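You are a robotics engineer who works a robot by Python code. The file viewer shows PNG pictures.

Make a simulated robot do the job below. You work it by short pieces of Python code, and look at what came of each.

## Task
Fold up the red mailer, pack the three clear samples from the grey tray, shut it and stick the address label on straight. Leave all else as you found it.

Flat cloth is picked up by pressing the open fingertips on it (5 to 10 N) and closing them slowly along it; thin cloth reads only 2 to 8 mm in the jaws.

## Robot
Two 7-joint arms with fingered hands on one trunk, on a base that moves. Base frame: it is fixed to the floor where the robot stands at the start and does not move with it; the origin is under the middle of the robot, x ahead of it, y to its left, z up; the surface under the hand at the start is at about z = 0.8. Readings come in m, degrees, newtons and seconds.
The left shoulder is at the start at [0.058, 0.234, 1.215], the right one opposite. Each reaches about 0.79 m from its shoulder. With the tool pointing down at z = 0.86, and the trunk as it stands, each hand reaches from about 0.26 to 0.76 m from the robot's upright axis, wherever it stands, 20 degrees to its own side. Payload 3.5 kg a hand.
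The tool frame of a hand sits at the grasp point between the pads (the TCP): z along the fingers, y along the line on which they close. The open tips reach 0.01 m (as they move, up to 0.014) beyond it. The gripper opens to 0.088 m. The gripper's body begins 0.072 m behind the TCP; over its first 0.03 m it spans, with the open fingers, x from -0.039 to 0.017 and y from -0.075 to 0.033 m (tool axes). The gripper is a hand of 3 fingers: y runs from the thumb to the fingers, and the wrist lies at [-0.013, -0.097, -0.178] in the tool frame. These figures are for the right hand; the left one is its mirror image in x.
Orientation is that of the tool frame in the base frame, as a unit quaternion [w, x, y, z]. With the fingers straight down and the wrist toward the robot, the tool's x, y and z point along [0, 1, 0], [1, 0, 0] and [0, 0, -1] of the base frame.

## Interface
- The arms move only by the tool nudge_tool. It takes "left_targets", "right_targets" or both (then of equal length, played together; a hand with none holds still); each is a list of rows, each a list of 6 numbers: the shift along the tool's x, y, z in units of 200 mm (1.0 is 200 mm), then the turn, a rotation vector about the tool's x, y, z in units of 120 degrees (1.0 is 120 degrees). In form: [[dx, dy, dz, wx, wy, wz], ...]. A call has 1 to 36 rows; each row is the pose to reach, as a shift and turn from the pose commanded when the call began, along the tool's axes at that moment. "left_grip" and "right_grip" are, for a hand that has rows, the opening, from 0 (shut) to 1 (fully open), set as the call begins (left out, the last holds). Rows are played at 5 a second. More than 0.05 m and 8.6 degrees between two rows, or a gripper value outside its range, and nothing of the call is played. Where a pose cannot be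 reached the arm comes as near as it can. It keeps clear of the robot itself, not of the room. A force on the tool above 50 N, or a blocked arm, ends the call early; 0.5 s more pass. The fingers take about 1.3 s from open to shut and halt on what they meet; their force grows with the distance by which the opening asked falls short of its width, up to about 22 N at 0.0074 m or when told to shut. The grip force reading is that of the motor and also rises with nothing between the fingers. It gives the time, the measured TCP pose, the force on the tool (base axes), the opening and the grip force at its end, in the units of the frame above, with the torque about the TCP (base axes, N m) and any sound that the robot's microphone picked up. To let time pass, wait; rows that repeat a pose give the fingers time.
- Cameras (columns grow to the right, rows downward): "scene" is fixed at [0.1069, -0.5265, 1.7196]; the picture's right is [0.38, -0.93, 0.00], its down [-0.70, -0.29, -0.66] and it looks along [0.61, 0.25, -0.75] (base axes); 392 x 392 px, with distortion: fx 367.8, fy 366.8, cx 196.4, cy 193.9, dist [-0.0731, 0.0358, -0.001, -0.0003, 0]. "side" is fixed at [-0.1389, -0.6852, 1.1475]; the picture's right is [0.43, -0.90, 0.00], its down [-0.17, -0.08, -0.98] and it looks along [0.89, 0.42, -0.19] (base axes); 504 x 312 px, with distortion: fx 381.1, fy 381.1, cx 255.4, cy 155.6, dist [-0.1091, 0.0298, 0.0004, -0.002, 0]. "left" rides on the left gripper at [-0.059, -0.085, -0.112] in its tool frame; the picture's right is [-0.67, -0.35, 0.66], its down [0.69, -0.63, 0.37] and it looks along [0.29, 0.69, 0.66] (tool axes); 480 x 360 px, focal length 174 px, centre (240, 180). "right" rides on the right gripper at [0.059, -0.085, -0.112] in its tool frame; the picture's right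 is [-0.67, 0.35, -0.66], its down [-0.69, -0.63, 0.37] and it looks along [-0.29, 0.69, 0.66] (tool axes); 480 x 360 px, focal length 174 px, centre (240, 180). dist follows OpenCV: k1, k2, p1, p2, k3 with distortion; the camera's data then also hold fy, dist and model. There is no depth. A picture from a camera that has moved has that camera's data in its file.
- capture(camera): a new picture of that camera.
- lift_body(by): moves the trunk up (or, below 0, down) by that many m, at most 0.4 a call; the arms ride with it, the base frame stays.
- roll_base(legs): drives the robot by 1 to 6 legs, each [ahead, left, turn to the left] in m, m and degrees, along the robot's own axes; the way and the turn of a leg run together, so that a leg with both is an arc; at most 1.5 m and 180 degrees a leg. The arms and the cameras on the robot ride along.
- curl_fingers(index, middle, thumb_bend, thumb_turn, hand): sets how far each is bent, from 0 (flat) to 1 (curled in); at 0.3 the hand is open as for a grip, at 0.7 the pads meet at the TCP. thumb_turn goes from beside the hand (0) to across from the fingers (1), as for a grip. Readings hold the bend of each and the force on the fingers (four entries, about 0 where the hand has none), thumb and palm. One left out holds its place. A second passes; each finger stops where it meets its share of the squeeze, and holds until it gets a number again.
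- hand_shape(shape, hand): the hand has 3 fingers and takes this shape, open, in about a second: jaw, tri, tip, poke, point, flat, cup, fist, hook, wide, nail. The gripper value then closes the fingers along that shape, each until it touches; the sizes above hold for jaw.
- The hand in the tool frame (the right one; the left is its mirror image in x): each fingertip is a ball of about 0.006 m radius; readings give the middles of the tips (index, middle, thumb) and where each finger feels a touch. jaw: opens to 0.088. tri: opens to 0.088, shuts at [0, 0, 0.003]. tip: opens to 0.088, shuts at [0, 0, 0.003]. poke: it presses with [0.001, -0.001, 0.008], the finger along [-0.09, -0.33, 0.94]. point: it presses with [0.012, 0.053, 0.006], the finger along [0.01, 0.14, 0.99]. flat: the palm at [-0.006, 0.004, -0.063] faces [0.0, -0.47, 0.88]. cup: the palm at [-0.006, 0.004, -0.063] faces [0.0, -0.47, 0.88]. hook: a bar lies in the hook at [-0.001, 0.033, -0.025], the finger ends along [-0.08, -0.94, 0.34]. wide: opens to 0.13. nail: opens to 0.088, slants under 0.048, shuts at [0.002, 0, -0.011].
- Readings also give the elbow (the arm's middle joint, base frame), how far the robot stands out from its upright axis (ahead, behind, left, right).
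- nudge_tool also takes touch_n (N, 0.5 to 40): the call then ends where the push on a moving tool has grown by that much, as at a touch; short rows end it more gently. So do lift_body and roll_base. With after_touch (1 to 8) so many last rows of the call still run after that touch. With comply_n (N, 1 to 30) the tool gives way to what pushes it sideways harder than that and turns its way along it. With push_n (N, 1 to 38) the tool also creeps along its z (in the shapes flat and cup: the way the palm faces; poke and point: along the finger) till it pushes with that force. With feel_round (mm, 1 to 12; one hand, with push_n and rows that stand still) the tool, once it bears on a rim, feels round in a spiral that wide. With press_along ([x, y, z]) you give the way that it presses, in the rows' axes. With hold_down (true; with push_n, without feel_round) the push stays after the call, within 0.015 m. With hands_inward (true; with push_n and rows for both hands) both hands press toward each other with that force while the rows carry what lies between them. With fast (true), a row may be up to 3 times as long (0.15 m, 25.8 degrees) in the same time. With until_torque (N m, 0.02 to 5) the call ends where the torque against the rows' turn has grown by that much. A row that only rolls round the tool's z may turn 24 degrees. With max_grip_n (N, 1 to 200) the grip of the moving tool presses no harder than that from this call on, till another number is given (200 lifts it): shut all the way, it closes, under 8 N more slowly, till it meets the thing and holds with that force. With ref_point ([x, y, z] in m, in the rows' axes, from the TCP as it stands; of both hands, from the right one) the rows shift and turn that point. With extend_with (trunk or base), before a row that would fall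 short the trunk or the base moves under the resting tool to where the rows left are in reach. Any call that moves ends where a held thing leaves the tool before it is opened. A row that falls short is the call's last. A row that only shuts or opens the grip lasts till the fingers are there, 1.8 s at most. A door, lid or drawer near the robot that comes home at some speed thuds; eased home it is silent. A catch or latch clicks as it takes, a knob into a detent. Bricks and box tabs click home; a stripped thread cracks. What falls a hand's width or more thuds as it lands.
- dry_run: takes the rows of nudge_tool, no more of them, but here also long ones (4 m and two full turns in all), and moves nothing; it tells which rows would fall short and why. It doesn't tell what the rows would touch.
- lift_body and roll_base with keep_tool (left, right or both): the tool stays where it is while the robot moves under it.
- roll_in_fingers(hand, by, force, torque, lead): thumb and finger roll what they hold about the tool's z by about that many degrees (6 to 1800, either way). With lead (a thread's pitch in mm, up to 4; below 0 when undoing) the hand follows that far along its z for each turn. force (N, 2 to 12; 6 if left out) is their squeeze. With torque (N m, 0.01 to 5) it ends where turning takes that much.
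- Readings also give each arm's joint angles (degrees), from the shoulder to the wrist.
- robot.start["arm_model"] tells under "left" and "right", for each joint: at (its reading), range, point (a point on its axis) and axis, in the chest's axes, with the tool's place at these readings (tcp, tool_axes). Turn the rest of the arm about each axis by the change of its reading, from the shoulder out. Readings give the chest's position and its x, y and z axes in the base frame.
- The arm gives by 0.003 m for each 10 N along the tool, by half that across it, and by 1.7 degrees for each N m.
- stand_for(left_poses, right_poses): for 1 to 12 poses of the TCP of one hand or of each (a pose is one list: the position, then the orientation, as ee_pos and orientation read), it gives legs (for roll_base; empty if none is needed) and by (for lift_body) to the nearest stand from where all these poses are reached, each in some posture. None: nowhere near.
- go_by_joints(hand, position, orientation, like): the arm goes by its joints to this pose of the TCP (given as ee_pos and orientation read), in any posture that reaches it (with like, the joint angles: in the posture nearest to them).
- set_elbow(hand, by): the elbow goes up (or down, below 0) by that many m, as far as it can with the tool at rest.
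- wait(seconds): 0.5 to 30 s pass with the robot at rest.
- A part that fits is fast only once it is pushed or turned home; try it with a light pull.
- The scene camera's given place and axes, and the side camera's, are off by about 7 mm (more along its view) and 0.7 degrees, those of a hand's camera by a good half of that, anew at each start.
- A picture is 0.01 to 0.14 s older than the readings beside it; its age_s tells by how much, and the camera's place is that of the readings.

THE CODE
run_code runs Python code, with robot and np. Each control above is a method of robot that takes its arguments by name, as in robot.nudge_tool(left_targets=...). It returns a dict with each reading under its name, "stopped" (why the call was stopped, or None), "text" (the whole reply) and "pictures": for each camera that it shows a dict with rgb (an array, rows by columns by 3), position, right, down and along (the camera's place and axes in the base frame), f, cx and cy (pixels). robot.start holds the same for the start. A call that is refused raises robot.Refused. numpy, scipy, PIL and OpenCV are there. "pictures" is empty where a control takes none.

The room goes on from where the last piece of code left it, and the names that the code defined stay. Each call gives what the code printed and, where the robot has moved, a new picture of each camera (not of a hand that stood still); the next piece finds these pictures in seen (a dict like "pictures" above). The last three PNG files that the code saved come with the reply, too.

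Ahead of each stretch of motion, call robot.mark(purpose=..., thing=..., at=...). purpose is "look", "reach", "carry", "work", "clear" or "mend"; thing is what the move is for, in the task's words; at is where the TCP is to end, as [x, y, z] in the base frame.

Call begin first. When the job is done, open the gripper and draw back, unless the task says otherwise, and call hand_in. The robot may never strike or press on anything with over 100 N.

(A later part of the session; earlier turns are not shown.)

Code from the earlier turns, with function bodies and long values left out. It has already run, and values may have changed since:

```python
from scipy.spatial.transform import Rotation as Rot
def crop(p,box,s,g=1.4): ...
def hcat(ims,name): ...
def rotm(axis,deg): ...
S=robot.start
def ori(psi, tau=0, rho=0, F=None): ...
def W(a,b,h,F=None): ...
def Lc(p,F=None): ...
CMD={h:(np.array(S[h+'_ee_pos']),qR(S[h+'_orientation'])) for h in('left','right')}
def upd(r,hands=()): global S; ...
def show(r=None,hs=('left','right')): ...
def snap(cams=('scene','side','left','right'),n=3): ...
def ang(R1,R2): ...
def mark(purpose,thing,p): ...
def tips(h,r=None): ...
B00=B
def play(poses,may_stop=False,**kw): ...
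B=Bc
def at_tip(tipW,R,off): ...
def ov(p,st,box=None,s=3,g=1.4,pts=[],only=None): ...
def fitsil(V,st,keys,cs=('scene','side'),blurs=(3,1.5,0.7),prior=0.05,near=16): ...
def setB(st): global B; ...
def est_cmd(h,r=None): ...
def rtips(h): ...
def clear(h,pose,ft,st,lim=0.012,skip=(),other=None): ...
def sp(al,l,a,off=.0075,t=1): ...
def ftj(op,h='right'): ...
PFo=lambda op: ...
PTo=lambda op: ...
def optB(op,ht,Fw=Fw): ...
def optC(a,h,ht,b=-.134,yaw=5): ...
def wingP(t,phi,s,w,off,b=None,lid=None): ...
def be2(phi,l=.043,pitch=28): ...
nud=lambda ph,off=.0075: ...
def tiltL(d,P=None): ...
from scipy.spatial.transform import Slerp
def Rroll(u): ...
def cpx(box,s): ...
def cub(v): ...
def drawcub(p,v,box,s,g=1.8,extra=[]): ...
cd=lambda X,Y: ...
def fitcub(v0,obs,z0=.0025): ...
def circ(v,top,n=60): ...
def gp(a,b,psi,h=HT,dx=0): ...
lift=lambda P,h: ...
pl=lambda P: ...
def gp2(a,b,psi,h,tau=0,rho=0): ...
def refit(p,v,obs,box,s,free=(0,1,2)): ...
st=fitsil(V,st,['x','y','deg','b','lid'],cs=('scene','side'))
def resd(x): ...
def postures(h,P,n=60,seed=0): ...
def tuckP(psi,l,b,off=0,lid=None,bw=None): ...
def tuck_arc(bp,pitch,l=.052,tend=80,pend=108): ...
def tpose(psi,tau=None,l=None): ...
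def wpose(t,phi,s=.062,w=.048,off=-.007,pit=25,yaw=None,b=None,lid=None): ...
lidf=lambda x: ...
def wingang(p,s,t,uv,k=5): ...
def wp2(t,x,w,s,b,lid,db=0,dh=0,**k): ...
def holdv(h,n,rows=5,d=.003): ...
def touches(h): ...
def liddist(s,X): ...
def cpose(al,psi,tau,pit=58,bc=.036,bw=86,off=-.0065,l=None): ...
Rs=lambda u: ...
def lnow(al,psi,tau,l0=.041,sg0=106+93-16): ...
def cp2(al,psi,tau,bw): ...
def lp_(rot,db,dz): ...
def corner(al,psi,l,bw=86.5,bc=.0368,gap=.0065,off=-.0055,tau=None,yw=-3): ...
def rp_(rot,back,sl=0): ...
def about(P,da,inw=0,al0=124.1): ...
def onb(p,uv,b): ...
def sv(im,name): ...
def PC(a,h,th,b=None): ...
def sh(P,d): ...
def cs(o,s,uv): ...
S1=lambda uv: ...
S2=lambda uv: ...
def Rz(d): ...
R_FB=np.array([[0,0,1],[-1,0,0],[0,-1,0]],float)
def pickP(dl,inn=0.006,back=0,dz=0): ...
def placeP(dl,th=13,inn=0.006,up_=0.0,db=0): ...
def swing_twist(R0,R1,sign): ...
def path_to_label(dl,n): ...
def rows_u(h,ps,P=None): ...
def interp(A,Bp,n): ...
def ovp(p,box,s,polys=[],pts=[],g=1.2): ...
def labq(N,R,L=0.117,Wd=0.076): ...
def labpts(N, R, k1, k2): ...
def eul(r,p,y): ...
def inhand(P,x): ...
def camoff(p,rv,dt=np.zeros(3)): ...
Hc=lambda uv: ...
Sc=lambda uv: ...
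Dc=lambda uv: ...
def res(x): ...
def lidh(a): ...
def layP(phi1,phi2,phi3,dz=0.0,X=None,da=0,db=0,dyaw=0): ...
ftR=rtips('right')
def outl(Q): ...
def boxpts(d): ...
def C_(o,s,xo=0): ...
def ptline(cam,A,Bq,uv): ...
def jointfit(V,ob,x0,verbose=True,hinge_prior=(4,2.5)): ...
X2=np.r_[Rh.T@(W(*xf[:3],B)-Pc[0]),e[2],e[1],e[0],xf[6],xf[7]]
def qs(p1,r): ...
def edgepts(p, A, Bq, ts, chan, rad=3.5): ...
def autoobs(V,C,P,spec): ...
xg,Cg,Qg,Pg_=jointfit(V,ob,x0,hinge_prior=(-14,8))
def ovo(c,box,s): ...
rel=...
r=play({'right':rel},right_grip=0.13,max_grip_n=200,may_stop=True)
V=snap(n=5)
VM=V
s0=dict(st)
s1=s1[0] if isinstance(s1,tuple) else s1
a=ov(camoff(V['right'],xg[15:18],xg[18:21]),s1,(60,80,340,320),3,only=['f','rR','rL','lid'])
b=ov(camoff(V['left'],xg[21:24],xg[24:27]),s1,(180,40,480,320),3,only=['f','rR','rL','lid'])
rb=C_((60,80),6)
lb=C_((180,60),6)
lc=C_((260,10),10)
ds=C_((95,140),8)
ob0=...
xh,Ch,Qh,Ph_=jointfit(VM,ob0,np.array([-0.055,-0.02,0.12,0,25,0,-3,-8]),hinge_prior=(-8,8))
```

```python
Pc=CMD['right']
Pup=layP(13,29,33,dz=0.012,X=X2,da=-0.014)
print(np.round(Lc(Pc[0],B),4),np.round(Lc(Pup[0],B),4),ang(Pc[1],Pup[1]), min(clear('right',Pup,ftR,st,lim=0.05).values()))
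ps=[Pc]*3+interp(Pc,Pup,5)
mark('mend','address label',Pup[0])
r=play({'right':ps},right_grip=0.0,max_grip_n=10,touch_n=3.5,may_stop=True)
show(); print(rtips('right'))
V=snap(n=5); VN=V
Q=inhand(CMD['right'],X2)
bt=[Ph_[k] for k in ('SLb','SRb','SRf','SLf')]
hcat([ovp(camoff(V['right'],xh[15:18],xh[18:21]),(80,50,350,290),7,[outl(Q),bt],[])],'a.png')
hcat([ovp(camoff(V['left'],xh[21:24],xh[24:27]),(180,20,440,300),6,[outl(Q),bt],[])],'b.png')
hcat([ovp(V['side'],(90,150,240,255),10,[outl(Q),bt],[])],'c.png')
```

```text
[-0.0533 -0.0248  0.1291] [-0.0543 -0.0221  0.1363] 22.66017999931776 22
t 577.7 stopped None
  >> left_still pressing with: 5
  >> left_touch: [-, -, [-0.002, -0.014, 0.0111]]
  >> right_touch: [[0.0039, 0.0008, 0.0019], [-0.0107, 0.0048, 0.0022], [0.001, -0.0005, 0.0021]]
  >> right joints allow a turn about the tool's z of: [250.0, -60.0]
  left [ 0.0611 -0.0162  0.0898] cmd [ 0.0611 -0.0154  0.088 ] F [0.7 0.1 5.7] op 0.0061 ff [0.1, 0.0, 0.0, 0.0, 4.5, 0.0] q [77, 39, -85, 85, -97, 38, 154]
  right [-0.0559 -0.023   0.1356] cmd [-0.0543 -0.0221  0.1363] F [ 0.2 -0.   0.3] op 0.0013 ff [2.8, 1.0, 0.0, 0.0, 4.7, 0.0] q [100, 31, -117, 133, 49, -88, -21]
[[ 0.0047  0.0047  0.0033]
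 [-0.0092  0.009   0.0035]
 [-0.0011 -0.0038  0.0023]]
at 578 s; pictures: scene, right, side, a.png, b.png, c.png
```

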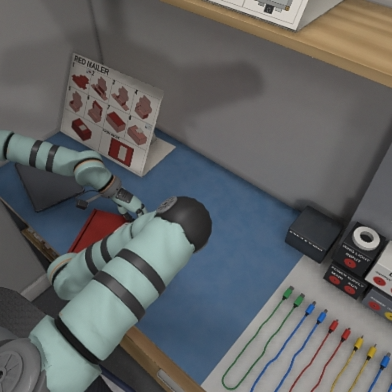

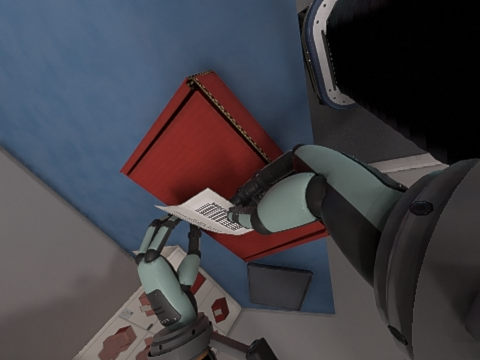

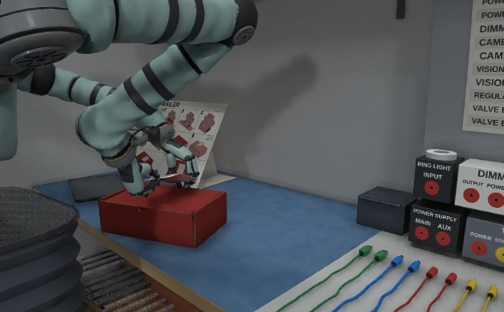

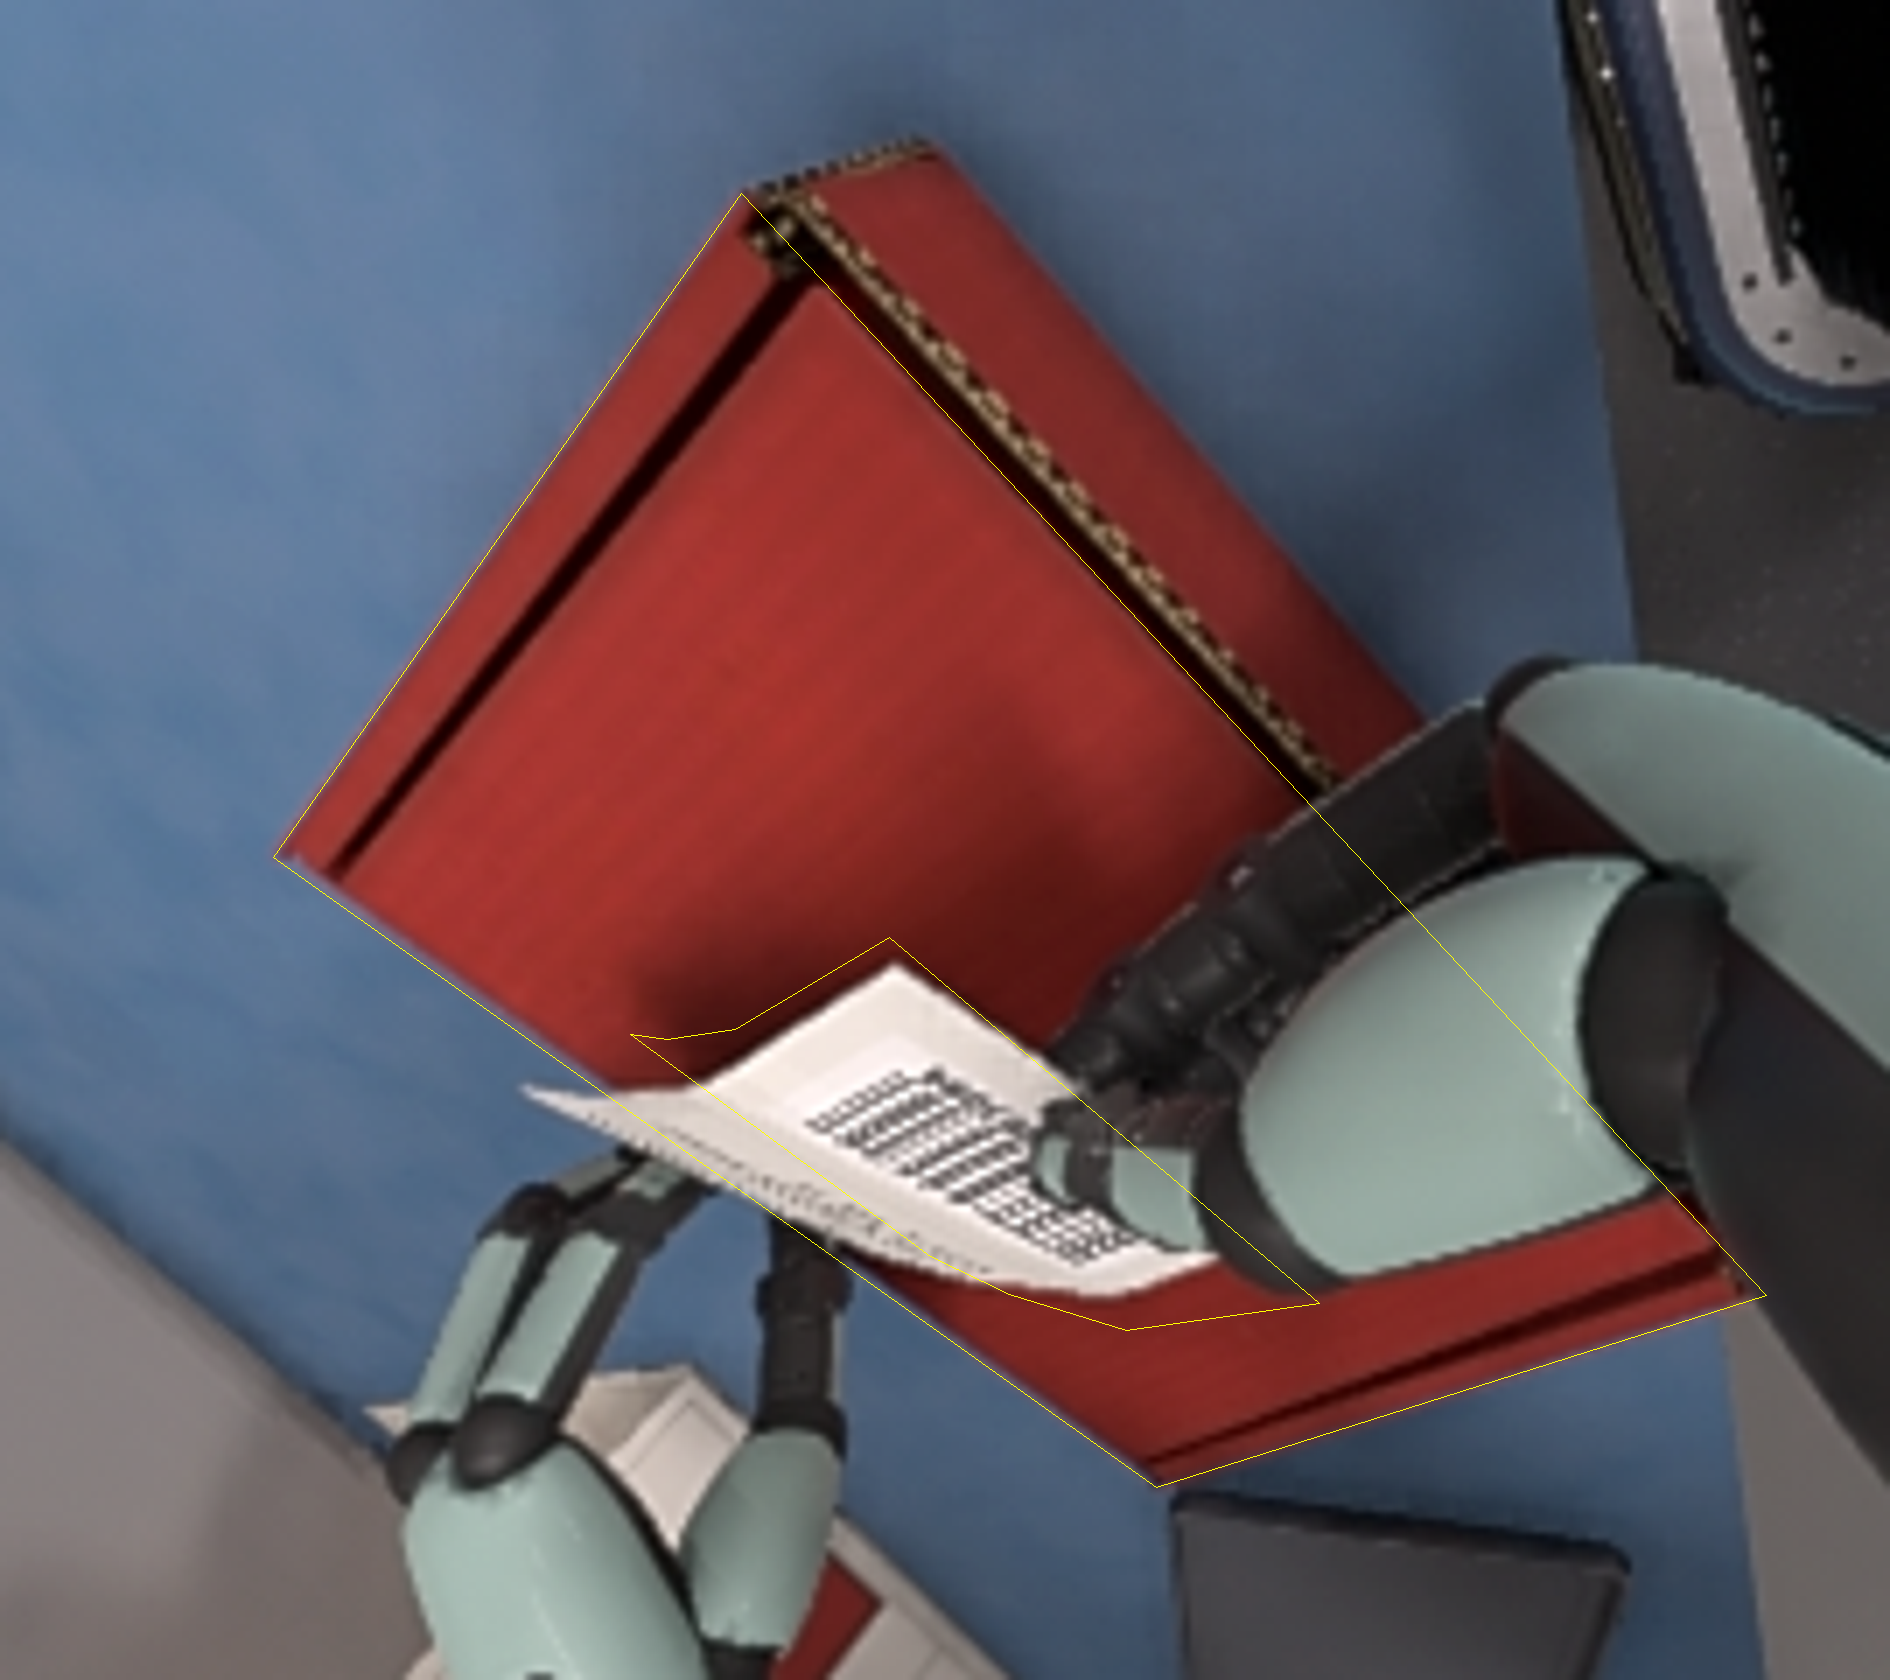

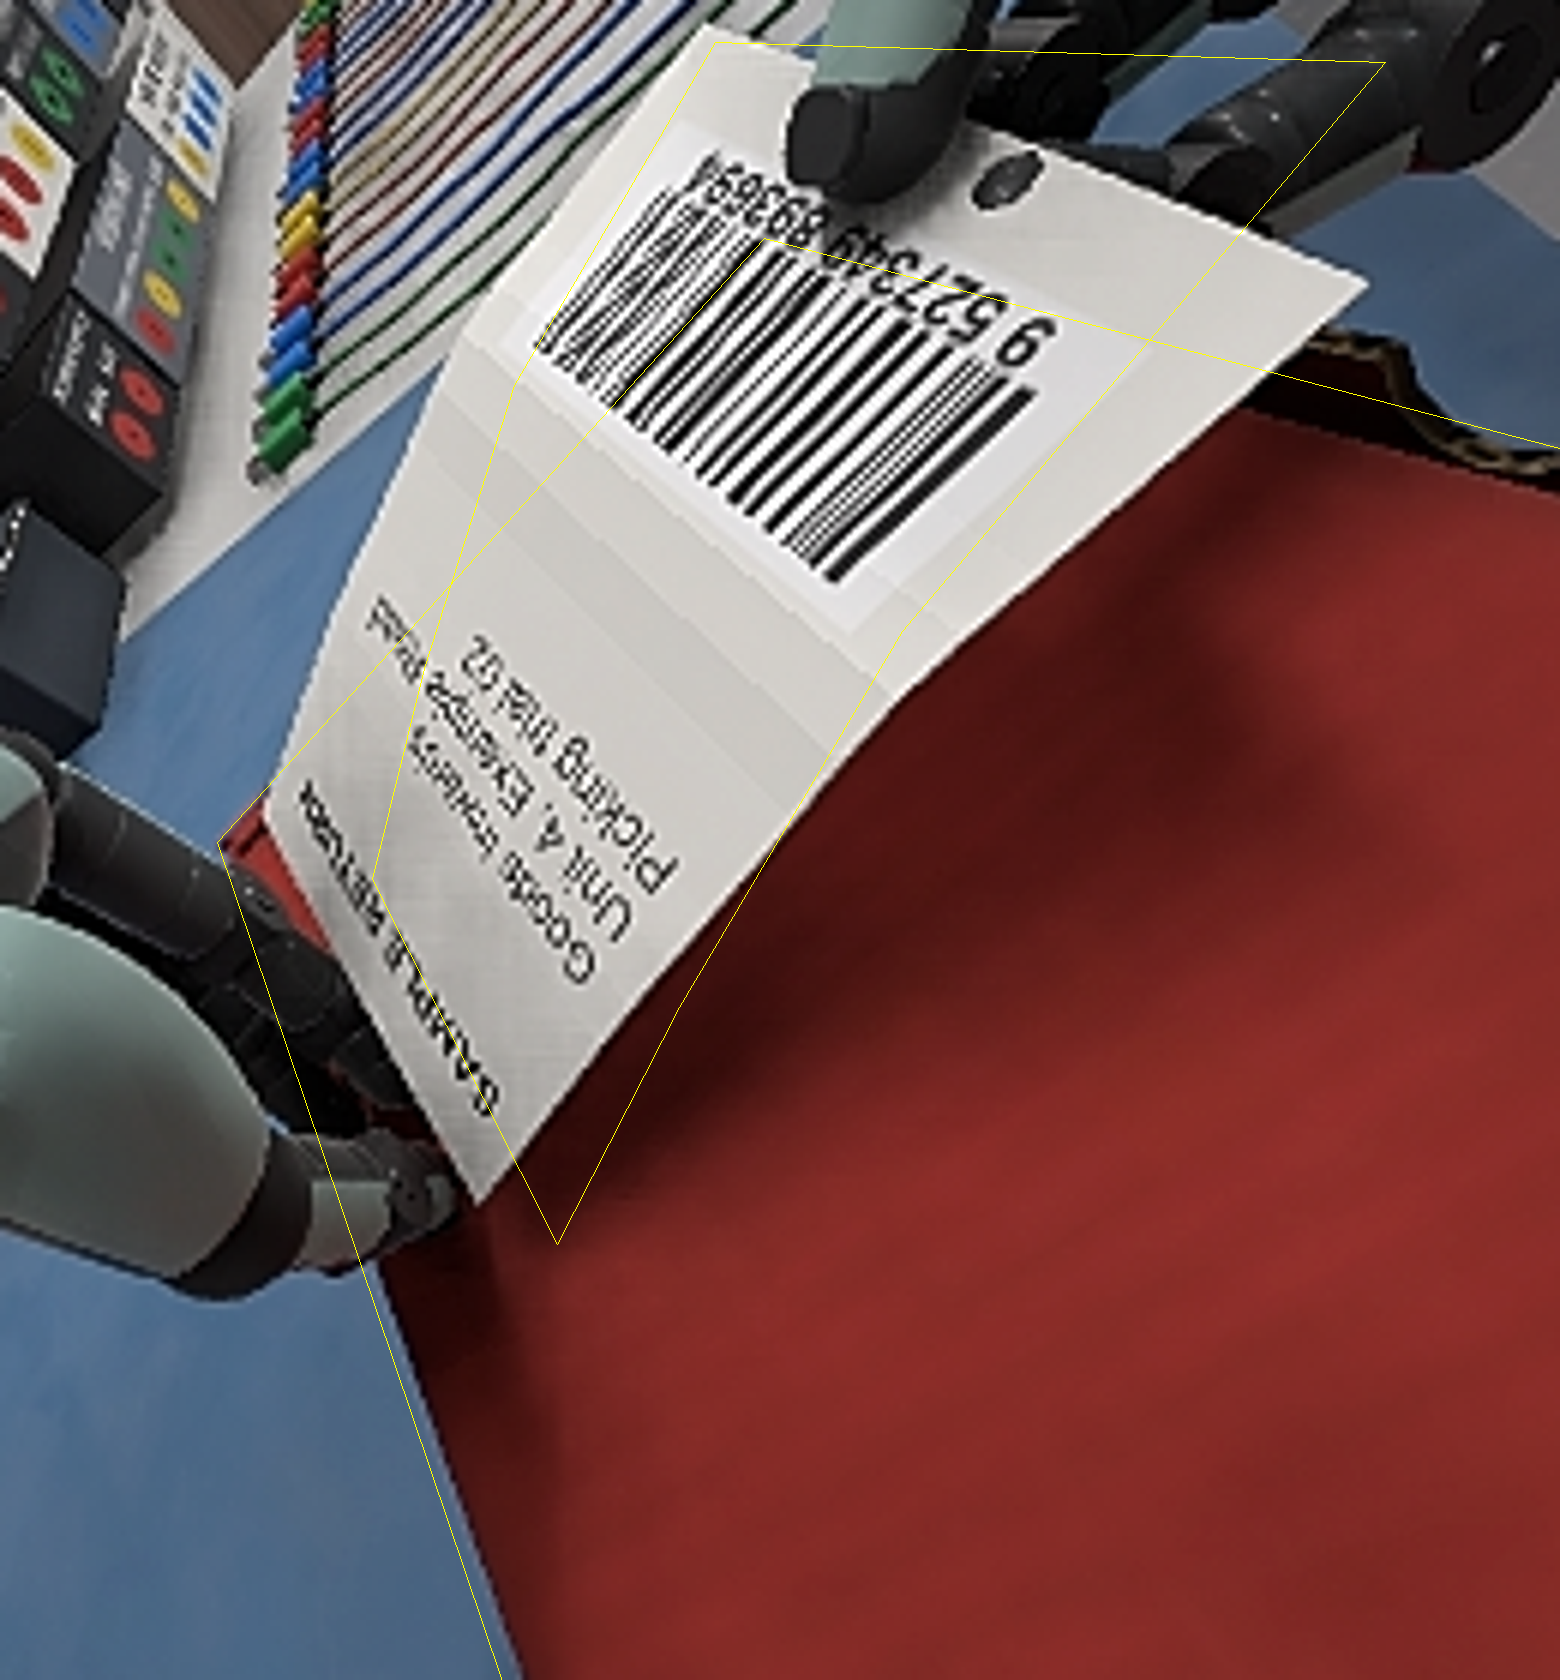

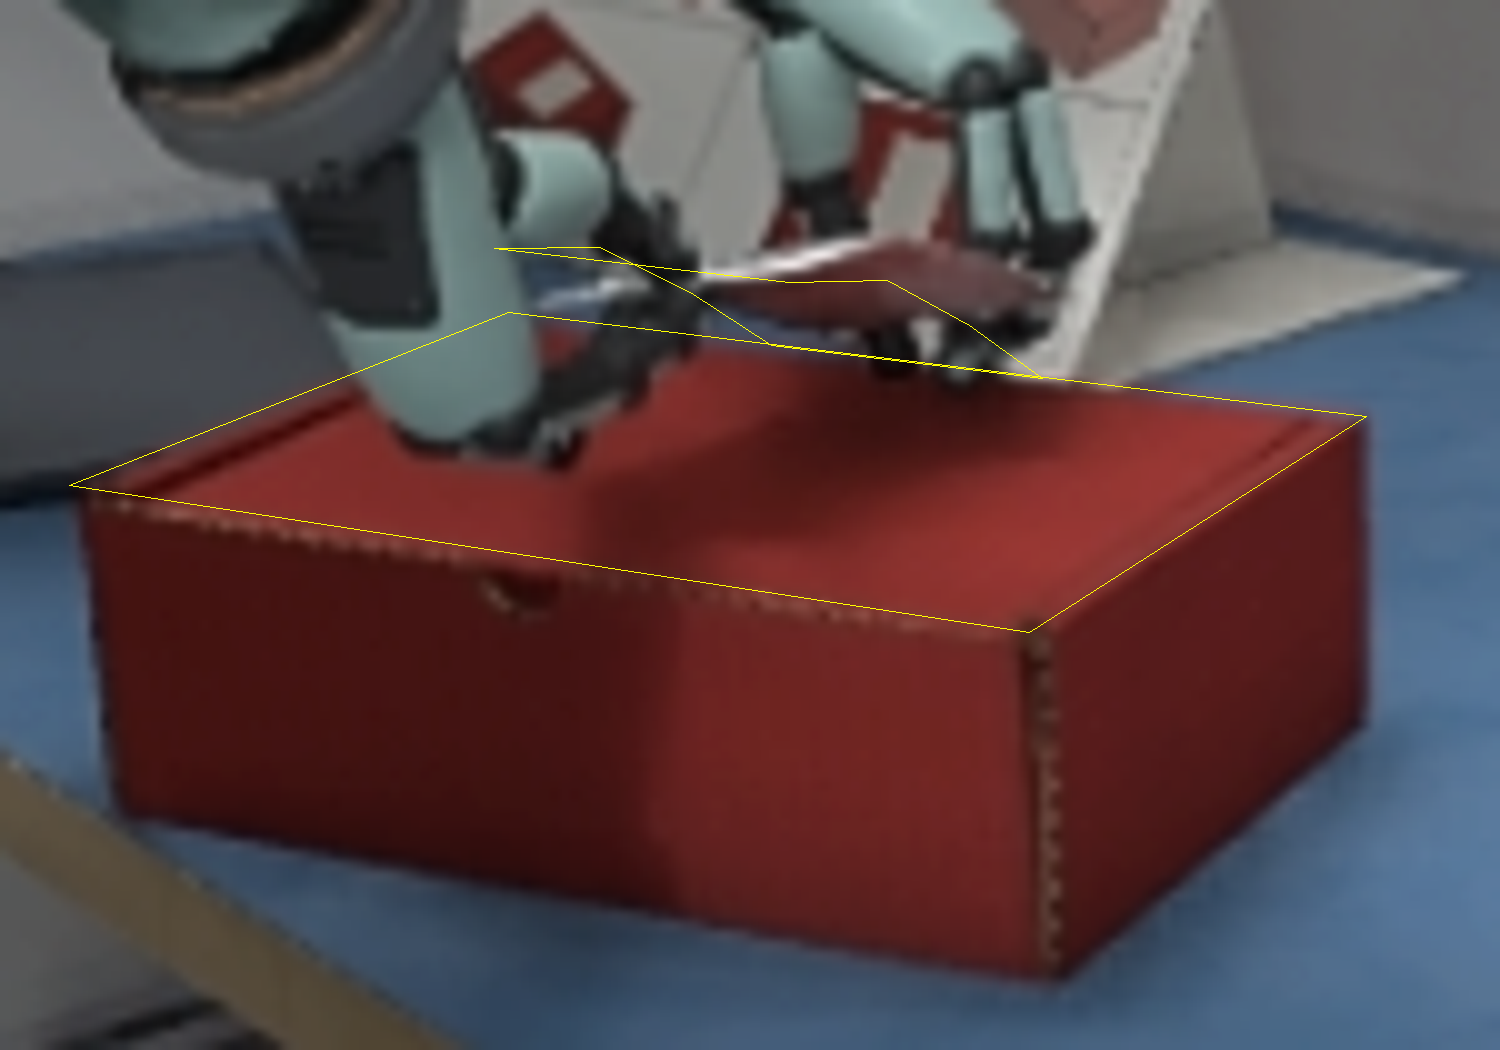

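```python
rb=C_((80,50),7); lb=C_((180,20),6); ds=C_((90,150),10)
ob0=[('right','SRb',rb(272,855),1),('right','SRf',rb(742,195),.7),('right','LRf',rb(820,288),1),('right','LRb',rb(335,880),1),('right','SLb',rb(1160,1482),.7),('right','FR0',rb(940,148),.7),('right',('SLb','SLf'),rb(1720,1298),1),('right',('LRf','LLf'),rb(1290,805),1),
('right','3R',rb(520,1088),1),('right','0R',rb(897,962),1),('right','1R',rb(708,1080),.6),('right','1L',rb(1105,1297),.4),('right',('0R','0L'),rb(1070,1098),1),('right',('1L','0L'),rb(1205,1260),1),('right',('3R','3L'),rb(780,1212),1),
('left','3R',lb(262,815),1),('left','3L',lb(480,1206),1),('left','0L',lb(1370,284),1),('left','0R',lb(703,24),1),('left','1R',lb(462,335),.5),('left','1L',lb(912,685),.5),('left',('2L','3L'),lb(600,1058),1),('left',('1L','2L'),lb(790,830),1),('left',('1R','2R'),lb(400,470),1),
('left','SRb',lb(217,843),1),('left',('LRb','LLb'),lb(380,1275),1),('left',('LRb','LLb'),lb(525,1675),1),('left',('LRf','LLf'),lb(1250,410),1),('left',('LRf','LLf'),lb(1555,495),1),
('side','SRb',ds(1370,415),1.5),('side','SRf',ds(1045,630),1),('side','3R',ds(1062,288),1.0),('side','1R',ds(885,238),1.0)]
xk,Ck,Qk,Pk=jointfit(VN,ob0,np.array([-0.058,-0.02,0.135,-14,6,0,16,4]))
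Cg,Qg,Pg_,ob=Ck,Qk,Pk,ob0
hcat([ovo('right',(80,50,350,290),3),ovo('left',(180,20,440,300),3)],'a.png')
def inhand_x(x,Pc):
    Rh=Pc[1]@R_FB.T; Rl=Rh.T@B.R@eul(*x[3:6]); e=Rot.from_matrix(Rl).as_euler('ZYX',degrees=True)
    return np.r_[Rh.T@(W(*x[:3],B)-Pc[0]),e[2],e[1],e[0],x[6],x[7]]
X3=inhand_x(xk,CMD['right']); print('X3',np.round(X3,4),'X2',np.round(X2,4))
r=robot.capture('left'); upd(r); print(S['right_finger forces'],S['right_fingertips'],S['left_finger forces'],S.get('left_touch'))
```

```text
label [ -0.0599  -0.0183   0.1359 -13.3189   1.8476  -1.5929  20.5809   3.5613] 
  sd [0.0008 0.0008 0.0008 0.4377 0.9411 0.3995 1.8345 2.0634]
box [ 0.081   0.1255  0.0801  0.0785 -0.0792  0.0777  0.1131]
cams [[-0.1852 -0.5727  0.0948  0.0021  0.0032 -0.0014]
 [-0.0539  0.6507  0.7054 -0.0014  0.0018 -0.0043]
 [ 0.      0.      0.     -0.      0.      0.    ]
 [-0.0144 -0.0154  0.0064 -0.0004  0.0002 -0.0001]]
ri:SRb=[-0.1 -1. ] ri:SRf=[0.  0.3] ri:LRf=[-0.5 -0. ] ri:LRb=[-0.1  0.6] ri:SLb=[-2.  0.] ri:FR0=[0.8 0.2] ri:('SLb', 'SLf')=[-0.9] ri:('LRf', 'LLf')=[0.3] ri:3R=[0.3 0.5] ri:0R=[-0.2  0.6] ri:1R=[-0.8  1.4] ri:1L=[ 0.9 -0.9] ri:('0R', '0L')=[3.] ri:('1L', '0L')=[0.4] ri:('3R', '3L')=[0.6] le:3R=[-0.4  1.5] le:3L=[-0.  0.] le:0L=[ 0.  -0.4] le:0R=[ 1.1 -0.2] le:1R=[-0.1 -0. ] le:1L=[-2.2  2.3] le:('2L', '3L')=[-0.4] le:('1L', '2L')=[-0.3] le:('1R', '2R')=[0.3] le:SRb=[-0.1  0.1] le:('LRb', 'LLb')=[0.2] le:('LRb', 'LLb')=[0.1] le:('LRf', 'LLf')=[0.3] le:('LRf', 'LLf')=[-0.3] si:SRb=[-0.1  0.1] si:SRf=[-1.2  0.1] si:3R=[1.8 0.6] si:1R=[-0.1 -0.7] 
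[[[-0.0591, 0.0187, 0.1271], [-0.0606, -0.0552, 0.1446]], [[-0.0202, 0.0176, 0.1258], [-0.0217, -0.0563, 0.1433]], [[0.0158, 0.0135, 0.1113], [0.0143, -0.0605, 0.1288]], [[0.0508, 0.0088, 0.0947], [0.0493, -0.0651, 0.1122]]]
X3 [ -0.0053   0.0039  -0.0017 -16.9992  -9.0366  -2.7754  20.5809   3.5613] X2 [-0.0068  0.0026  0.0039 -3.9374  2.1957 -1.9374 16.1473  4.1803]
Traceback (most recent call last):
  File "code245", line 14, in <module>
    r=robot.capture('left'); upd(r); print(S['right_finger forces'],S['right_fingertips'],S['left_finger forces'],S.get('left_touch'))
TypeError: Robot.__getattr__.<locals>.call() takes 0 positional arguments but 1 was given
at 578 s; pictures: a.png
```

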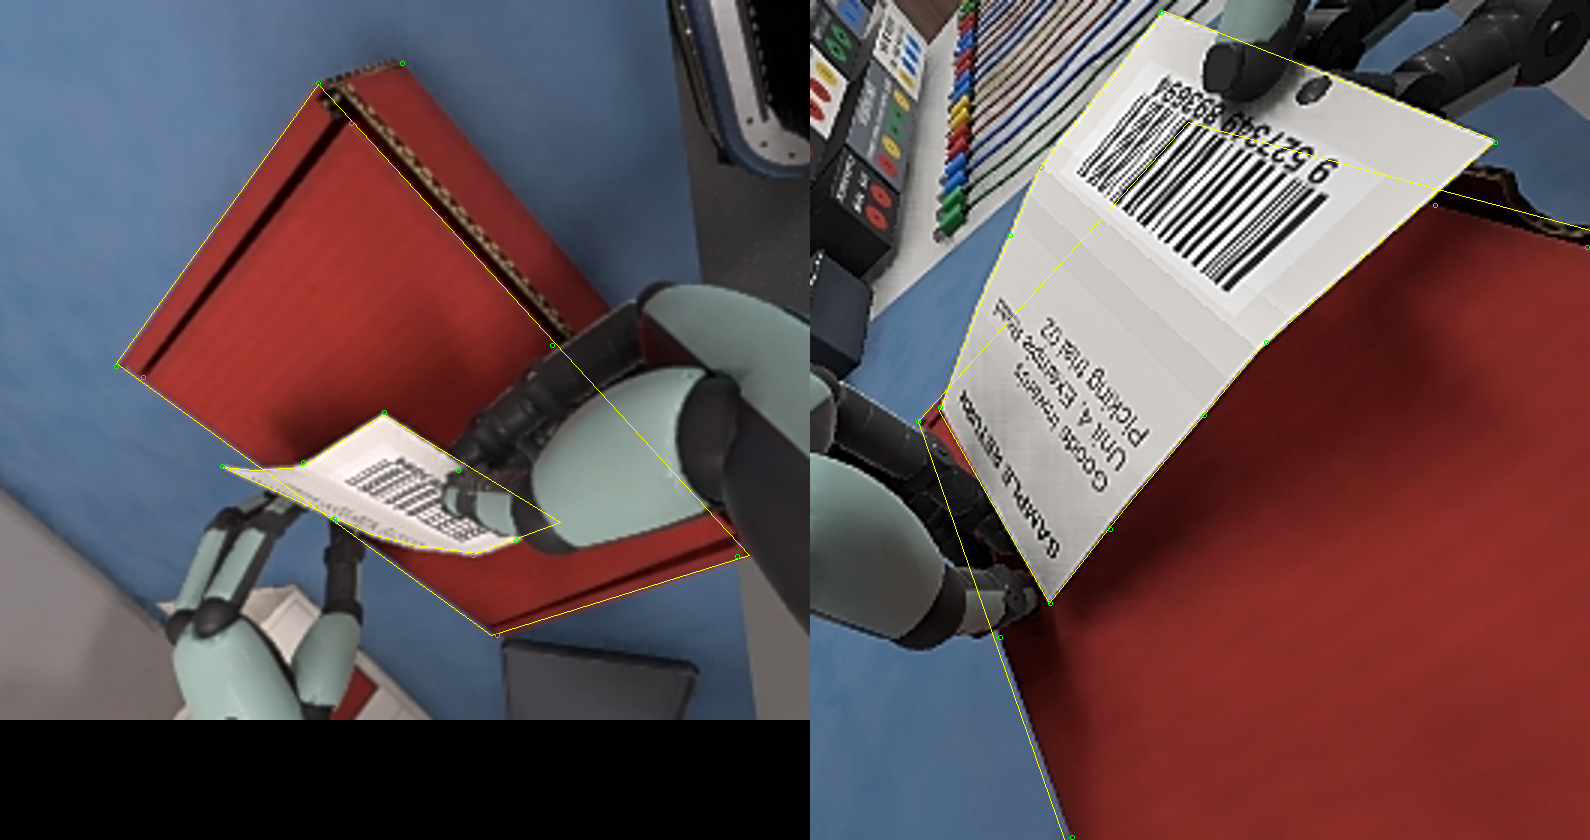

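```python
ey=np.array([0,1.,0]); ex=np.array([1.,0,0])
def RollP(ball,pitch,op,roll=0,yaw=0,k=1):
    R=B.R@Rz(yaw)@rotm(ey,pitch)@rotm(ex,roll)@R_FB
    return at_tip(W(*ball,B),R,ftj(op)[k])
ftL=ftj(0.006,'left')
def mn(c): 
    c={k:v for k,v in c.items() if not k.endswith('/lid')}
    return (min(c,key=c.get),min(c.values())) if c else None
for psi,tau,rho in ((-90,0,0),(-105,0,0),(-122,0,0),(-90,0,-15),(-90,0,15),(-105,0,-12),(-105,0,12),(-100,10,-12)):
    Pl_=(W(0.038,-0.020,0.089,B),ori(psi,tau,rho,B))
    print(psi,tau,rho,'wrist',np.round(Lc(Pl_[0]+Pl_[1]@[0.013,-0.097,-0.178],B),3),[mn(clear('left',Pl_,ftL,st,lim=0.05,other=(RollP((-0.058,-0.014,0.092),p_,op),ftj(op)))) for p_,op in ((60,0.035),(70,0.035),(70,0.05),(80,0.035))])
for p_,op in ((45,0.02),(60,0.035),(70,0.035),(70,0.05),(80,0.035)):
    P=RollP((-0.058,-0.014,0.092),p_,op); print(p_,op,np.round(Lc(P[0],B),3),clear('right',P,ftj(op),st,lim=0.016))
```

```text
-90 0 0 wrist [0.051 0.077 0.267] [('middletip/b', 27), ('wrist/otherhand', 11), ('wrist/otherhand', 8), ('wrist/otherhand', -7)]
-105 0 0 wrist [0.076 0.07  0.267] [('middletip/b', 30), ('palm/otherhand', 19), ('palm/otherhand', 12), ('wrist/otherhand', -4)]
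-122 0 0 wrist [0.1   0.055 0.267] [('index/otherhand', 23), ('palm/otherhand', 14), ('index/otherhand', 6), ('wrist/otherhand', 0)]
-90 0 -15 wrist [0.097 0.077 0.258] [('middletip/b', 27), ('middletip/b', 27), ('middletip/b', 27), ('wrist/otherhand', 15)]
-90 0 15 wrist [0.004 0.077 0.264] [('wrist/otherhand', 9), ('wrist/otherhand', -4), ('collar/otherhand', -5), ('collar/otherhand', -15)]
-105 0 -12 wrist [0.111 0.061 0.26 ] [('middletip/b', 30), ('middletip/b', 30), ('indextip/otherhand', 22), ('wrist/otherhand', 13)]
-105 0 12 wrist [0.04  0.08  0.266] [('palm/otherhand', 15), ('palm/otherhand', 6), ('palm/otherhand', -2), ('collar/otherhand', -9)]
-100 10 -12 wrist [0.105 0.097 0.241] [('middletip/b', 30), ('middletip/b', 30), ('indextip/otherhand', 23), ('palm/otherhand', 22)]
45 0.02 [-0.049 -0.023  0.105] {'index/f': 13, 'indextip/f': 7, 'middle/f': 14, 'middletip/f': 7, 'indextip/lid': 4, 'middletip/lid': 5, 'indextip/tuck': 6, 'middletip/tuck': 6}
60 0.035 [-0.039 -0.023  0.106] {'indextip/f': 14, 'middletip/f': 14, 'indextip/lid': 4, 'middletip/lid': 5, 'indextip/tuck': 10, 'middletip/tuck': 11}
70 0.035 [-0.037 -0.023  0.103] {'indextip/lid': 4, 'middletip/lid': 5, 'indextip/tuck': 13, 'middletip/tuck': 13}
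70 0.05 [-0.03  -0.023  0.105] {'indextip/lid': 4, 'middletip/lid': 5, 'indextip/tuck': 13, 'middletip/tuck': 13}
80 0.035 [-0.035 -0.023  0.099] {'thumbtip/lid': 14, 'indextip/lid': 4, 'middletip/lid': 5, 'indextip/tuck': 13, 'middletip/tuck': 13}
at 578 s; pictures: none, as the robot has not moved
```

```python
CMD['left']=est_cmd('left'); PL0=CMD['left']
RLp=ori(-106,0,-5,B)
PLr=(W(0.046,-0.014,0.130,B),RLp)
slL=Slerp([0,1],Rot.from_matrix([PL0[1],RLp]))
ptsL=[(0.0625,-0.0155,0.093),(0.066,-0.015,0.102),(0.067,-0.015,0.114),(0.064,-0.014,0.125),(0.058,-0.014,0.131),(0.051,-0.014,0.132),(0.047,-0.014,0.131),(0.046,-0.014,0.130)]
psL=[(W(*p,B),slL(s).as_matrix()) for p,s in zip(ptsL,(0,0.03,0.15,0.38,0.62,0.85,0.97,1))]
Pc=CMD['right']; Pm_=layP(8,27,30.5,dz=0.015,X=X3,da=-0.009); Ph=layP(14,32,35.5,dz=0.009,X=X3)
psR=interp(Pc,Pm_,4)+interp(Pm_,Ph,3)+[Ph]
print([np.round(Lc(P[0],B),4).tolist() for P in (Pc,Pm_,Ph)], min(clear('right',Ph,rtips('right'),st,lim=0.05).values()))
mark('mend','address label',Ph[0])
r=play({'right':psR,'left':psL},may_stop=True)
show(); print(rtips('right'))
V=snap(n=5); VN2=V
Xs=X3.copy(); Xs[6:]=18,3.5
Q=inhand(CMD['right'],Xs)
bt=[Pk[k] for k in ('SLb','SRb','SRf','SLf')]
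hcat([ovp(camoff(V['right'],xk[15:18],xk[18:21]),(80,50,350,290),7,[outl(Q),bt],[])],'a.png')
hcat([ovp(camoff(V['left'],xk[21:24],xk[24:27]),(200,60,480,340),6,[outl(Q),bt],[])],'b.png')
hcat([ovp(V['side'],(90,150,240,255),10,[outl(Q),bt],[])],'c.png')
```

```text
[[-0.0543, -0.0221, 0.1363], [-0.0519, -0.0237, 0.1376], [-0.0387, -0.0237, 0.1408]] 31
t 580.2 stopped None
  >> right_touch: [[0.0039, 0.0, 0.0033], [-0.01, 0.0039, 0.0017], [0.0008, 0.0, 0.0026]]
  >> left joints allow a turn about the tool's z of: [60.0, -30.0]
  >> right joints allow a turn about the tool's z of: [160.0, -60.0]
  left [ 0.0457 -0.0153  0.1293] cmd [ 0.046 -0.014  0.13 ] F [-0.5  0.5 -0.4] op 0.0068 ff [0.1, 0.1, 0.1, 0.0, 0.0, 0.1] q [81, 36, -81, 78, -81, 60, 118]
  right [-0.0406 -0.0246  0.1402] cmd [-0.0387 -0.0237  0.1408] F [-0.4  0.  -0.6] op 0.001 ff [2.9, 1.3, 0.1, 0.0, 5.0, 0.0] q [103, 42, -115, 130, 46, -58, -33]
[[ 0.0047  0.0047  0.0033]
 [-0.0089  0.0085  0.0019]
 [-0.0011 -0.0038  0.0023]]
at 580 s; pictures: scene, right, left, side, a.png, b.png, c.png
```

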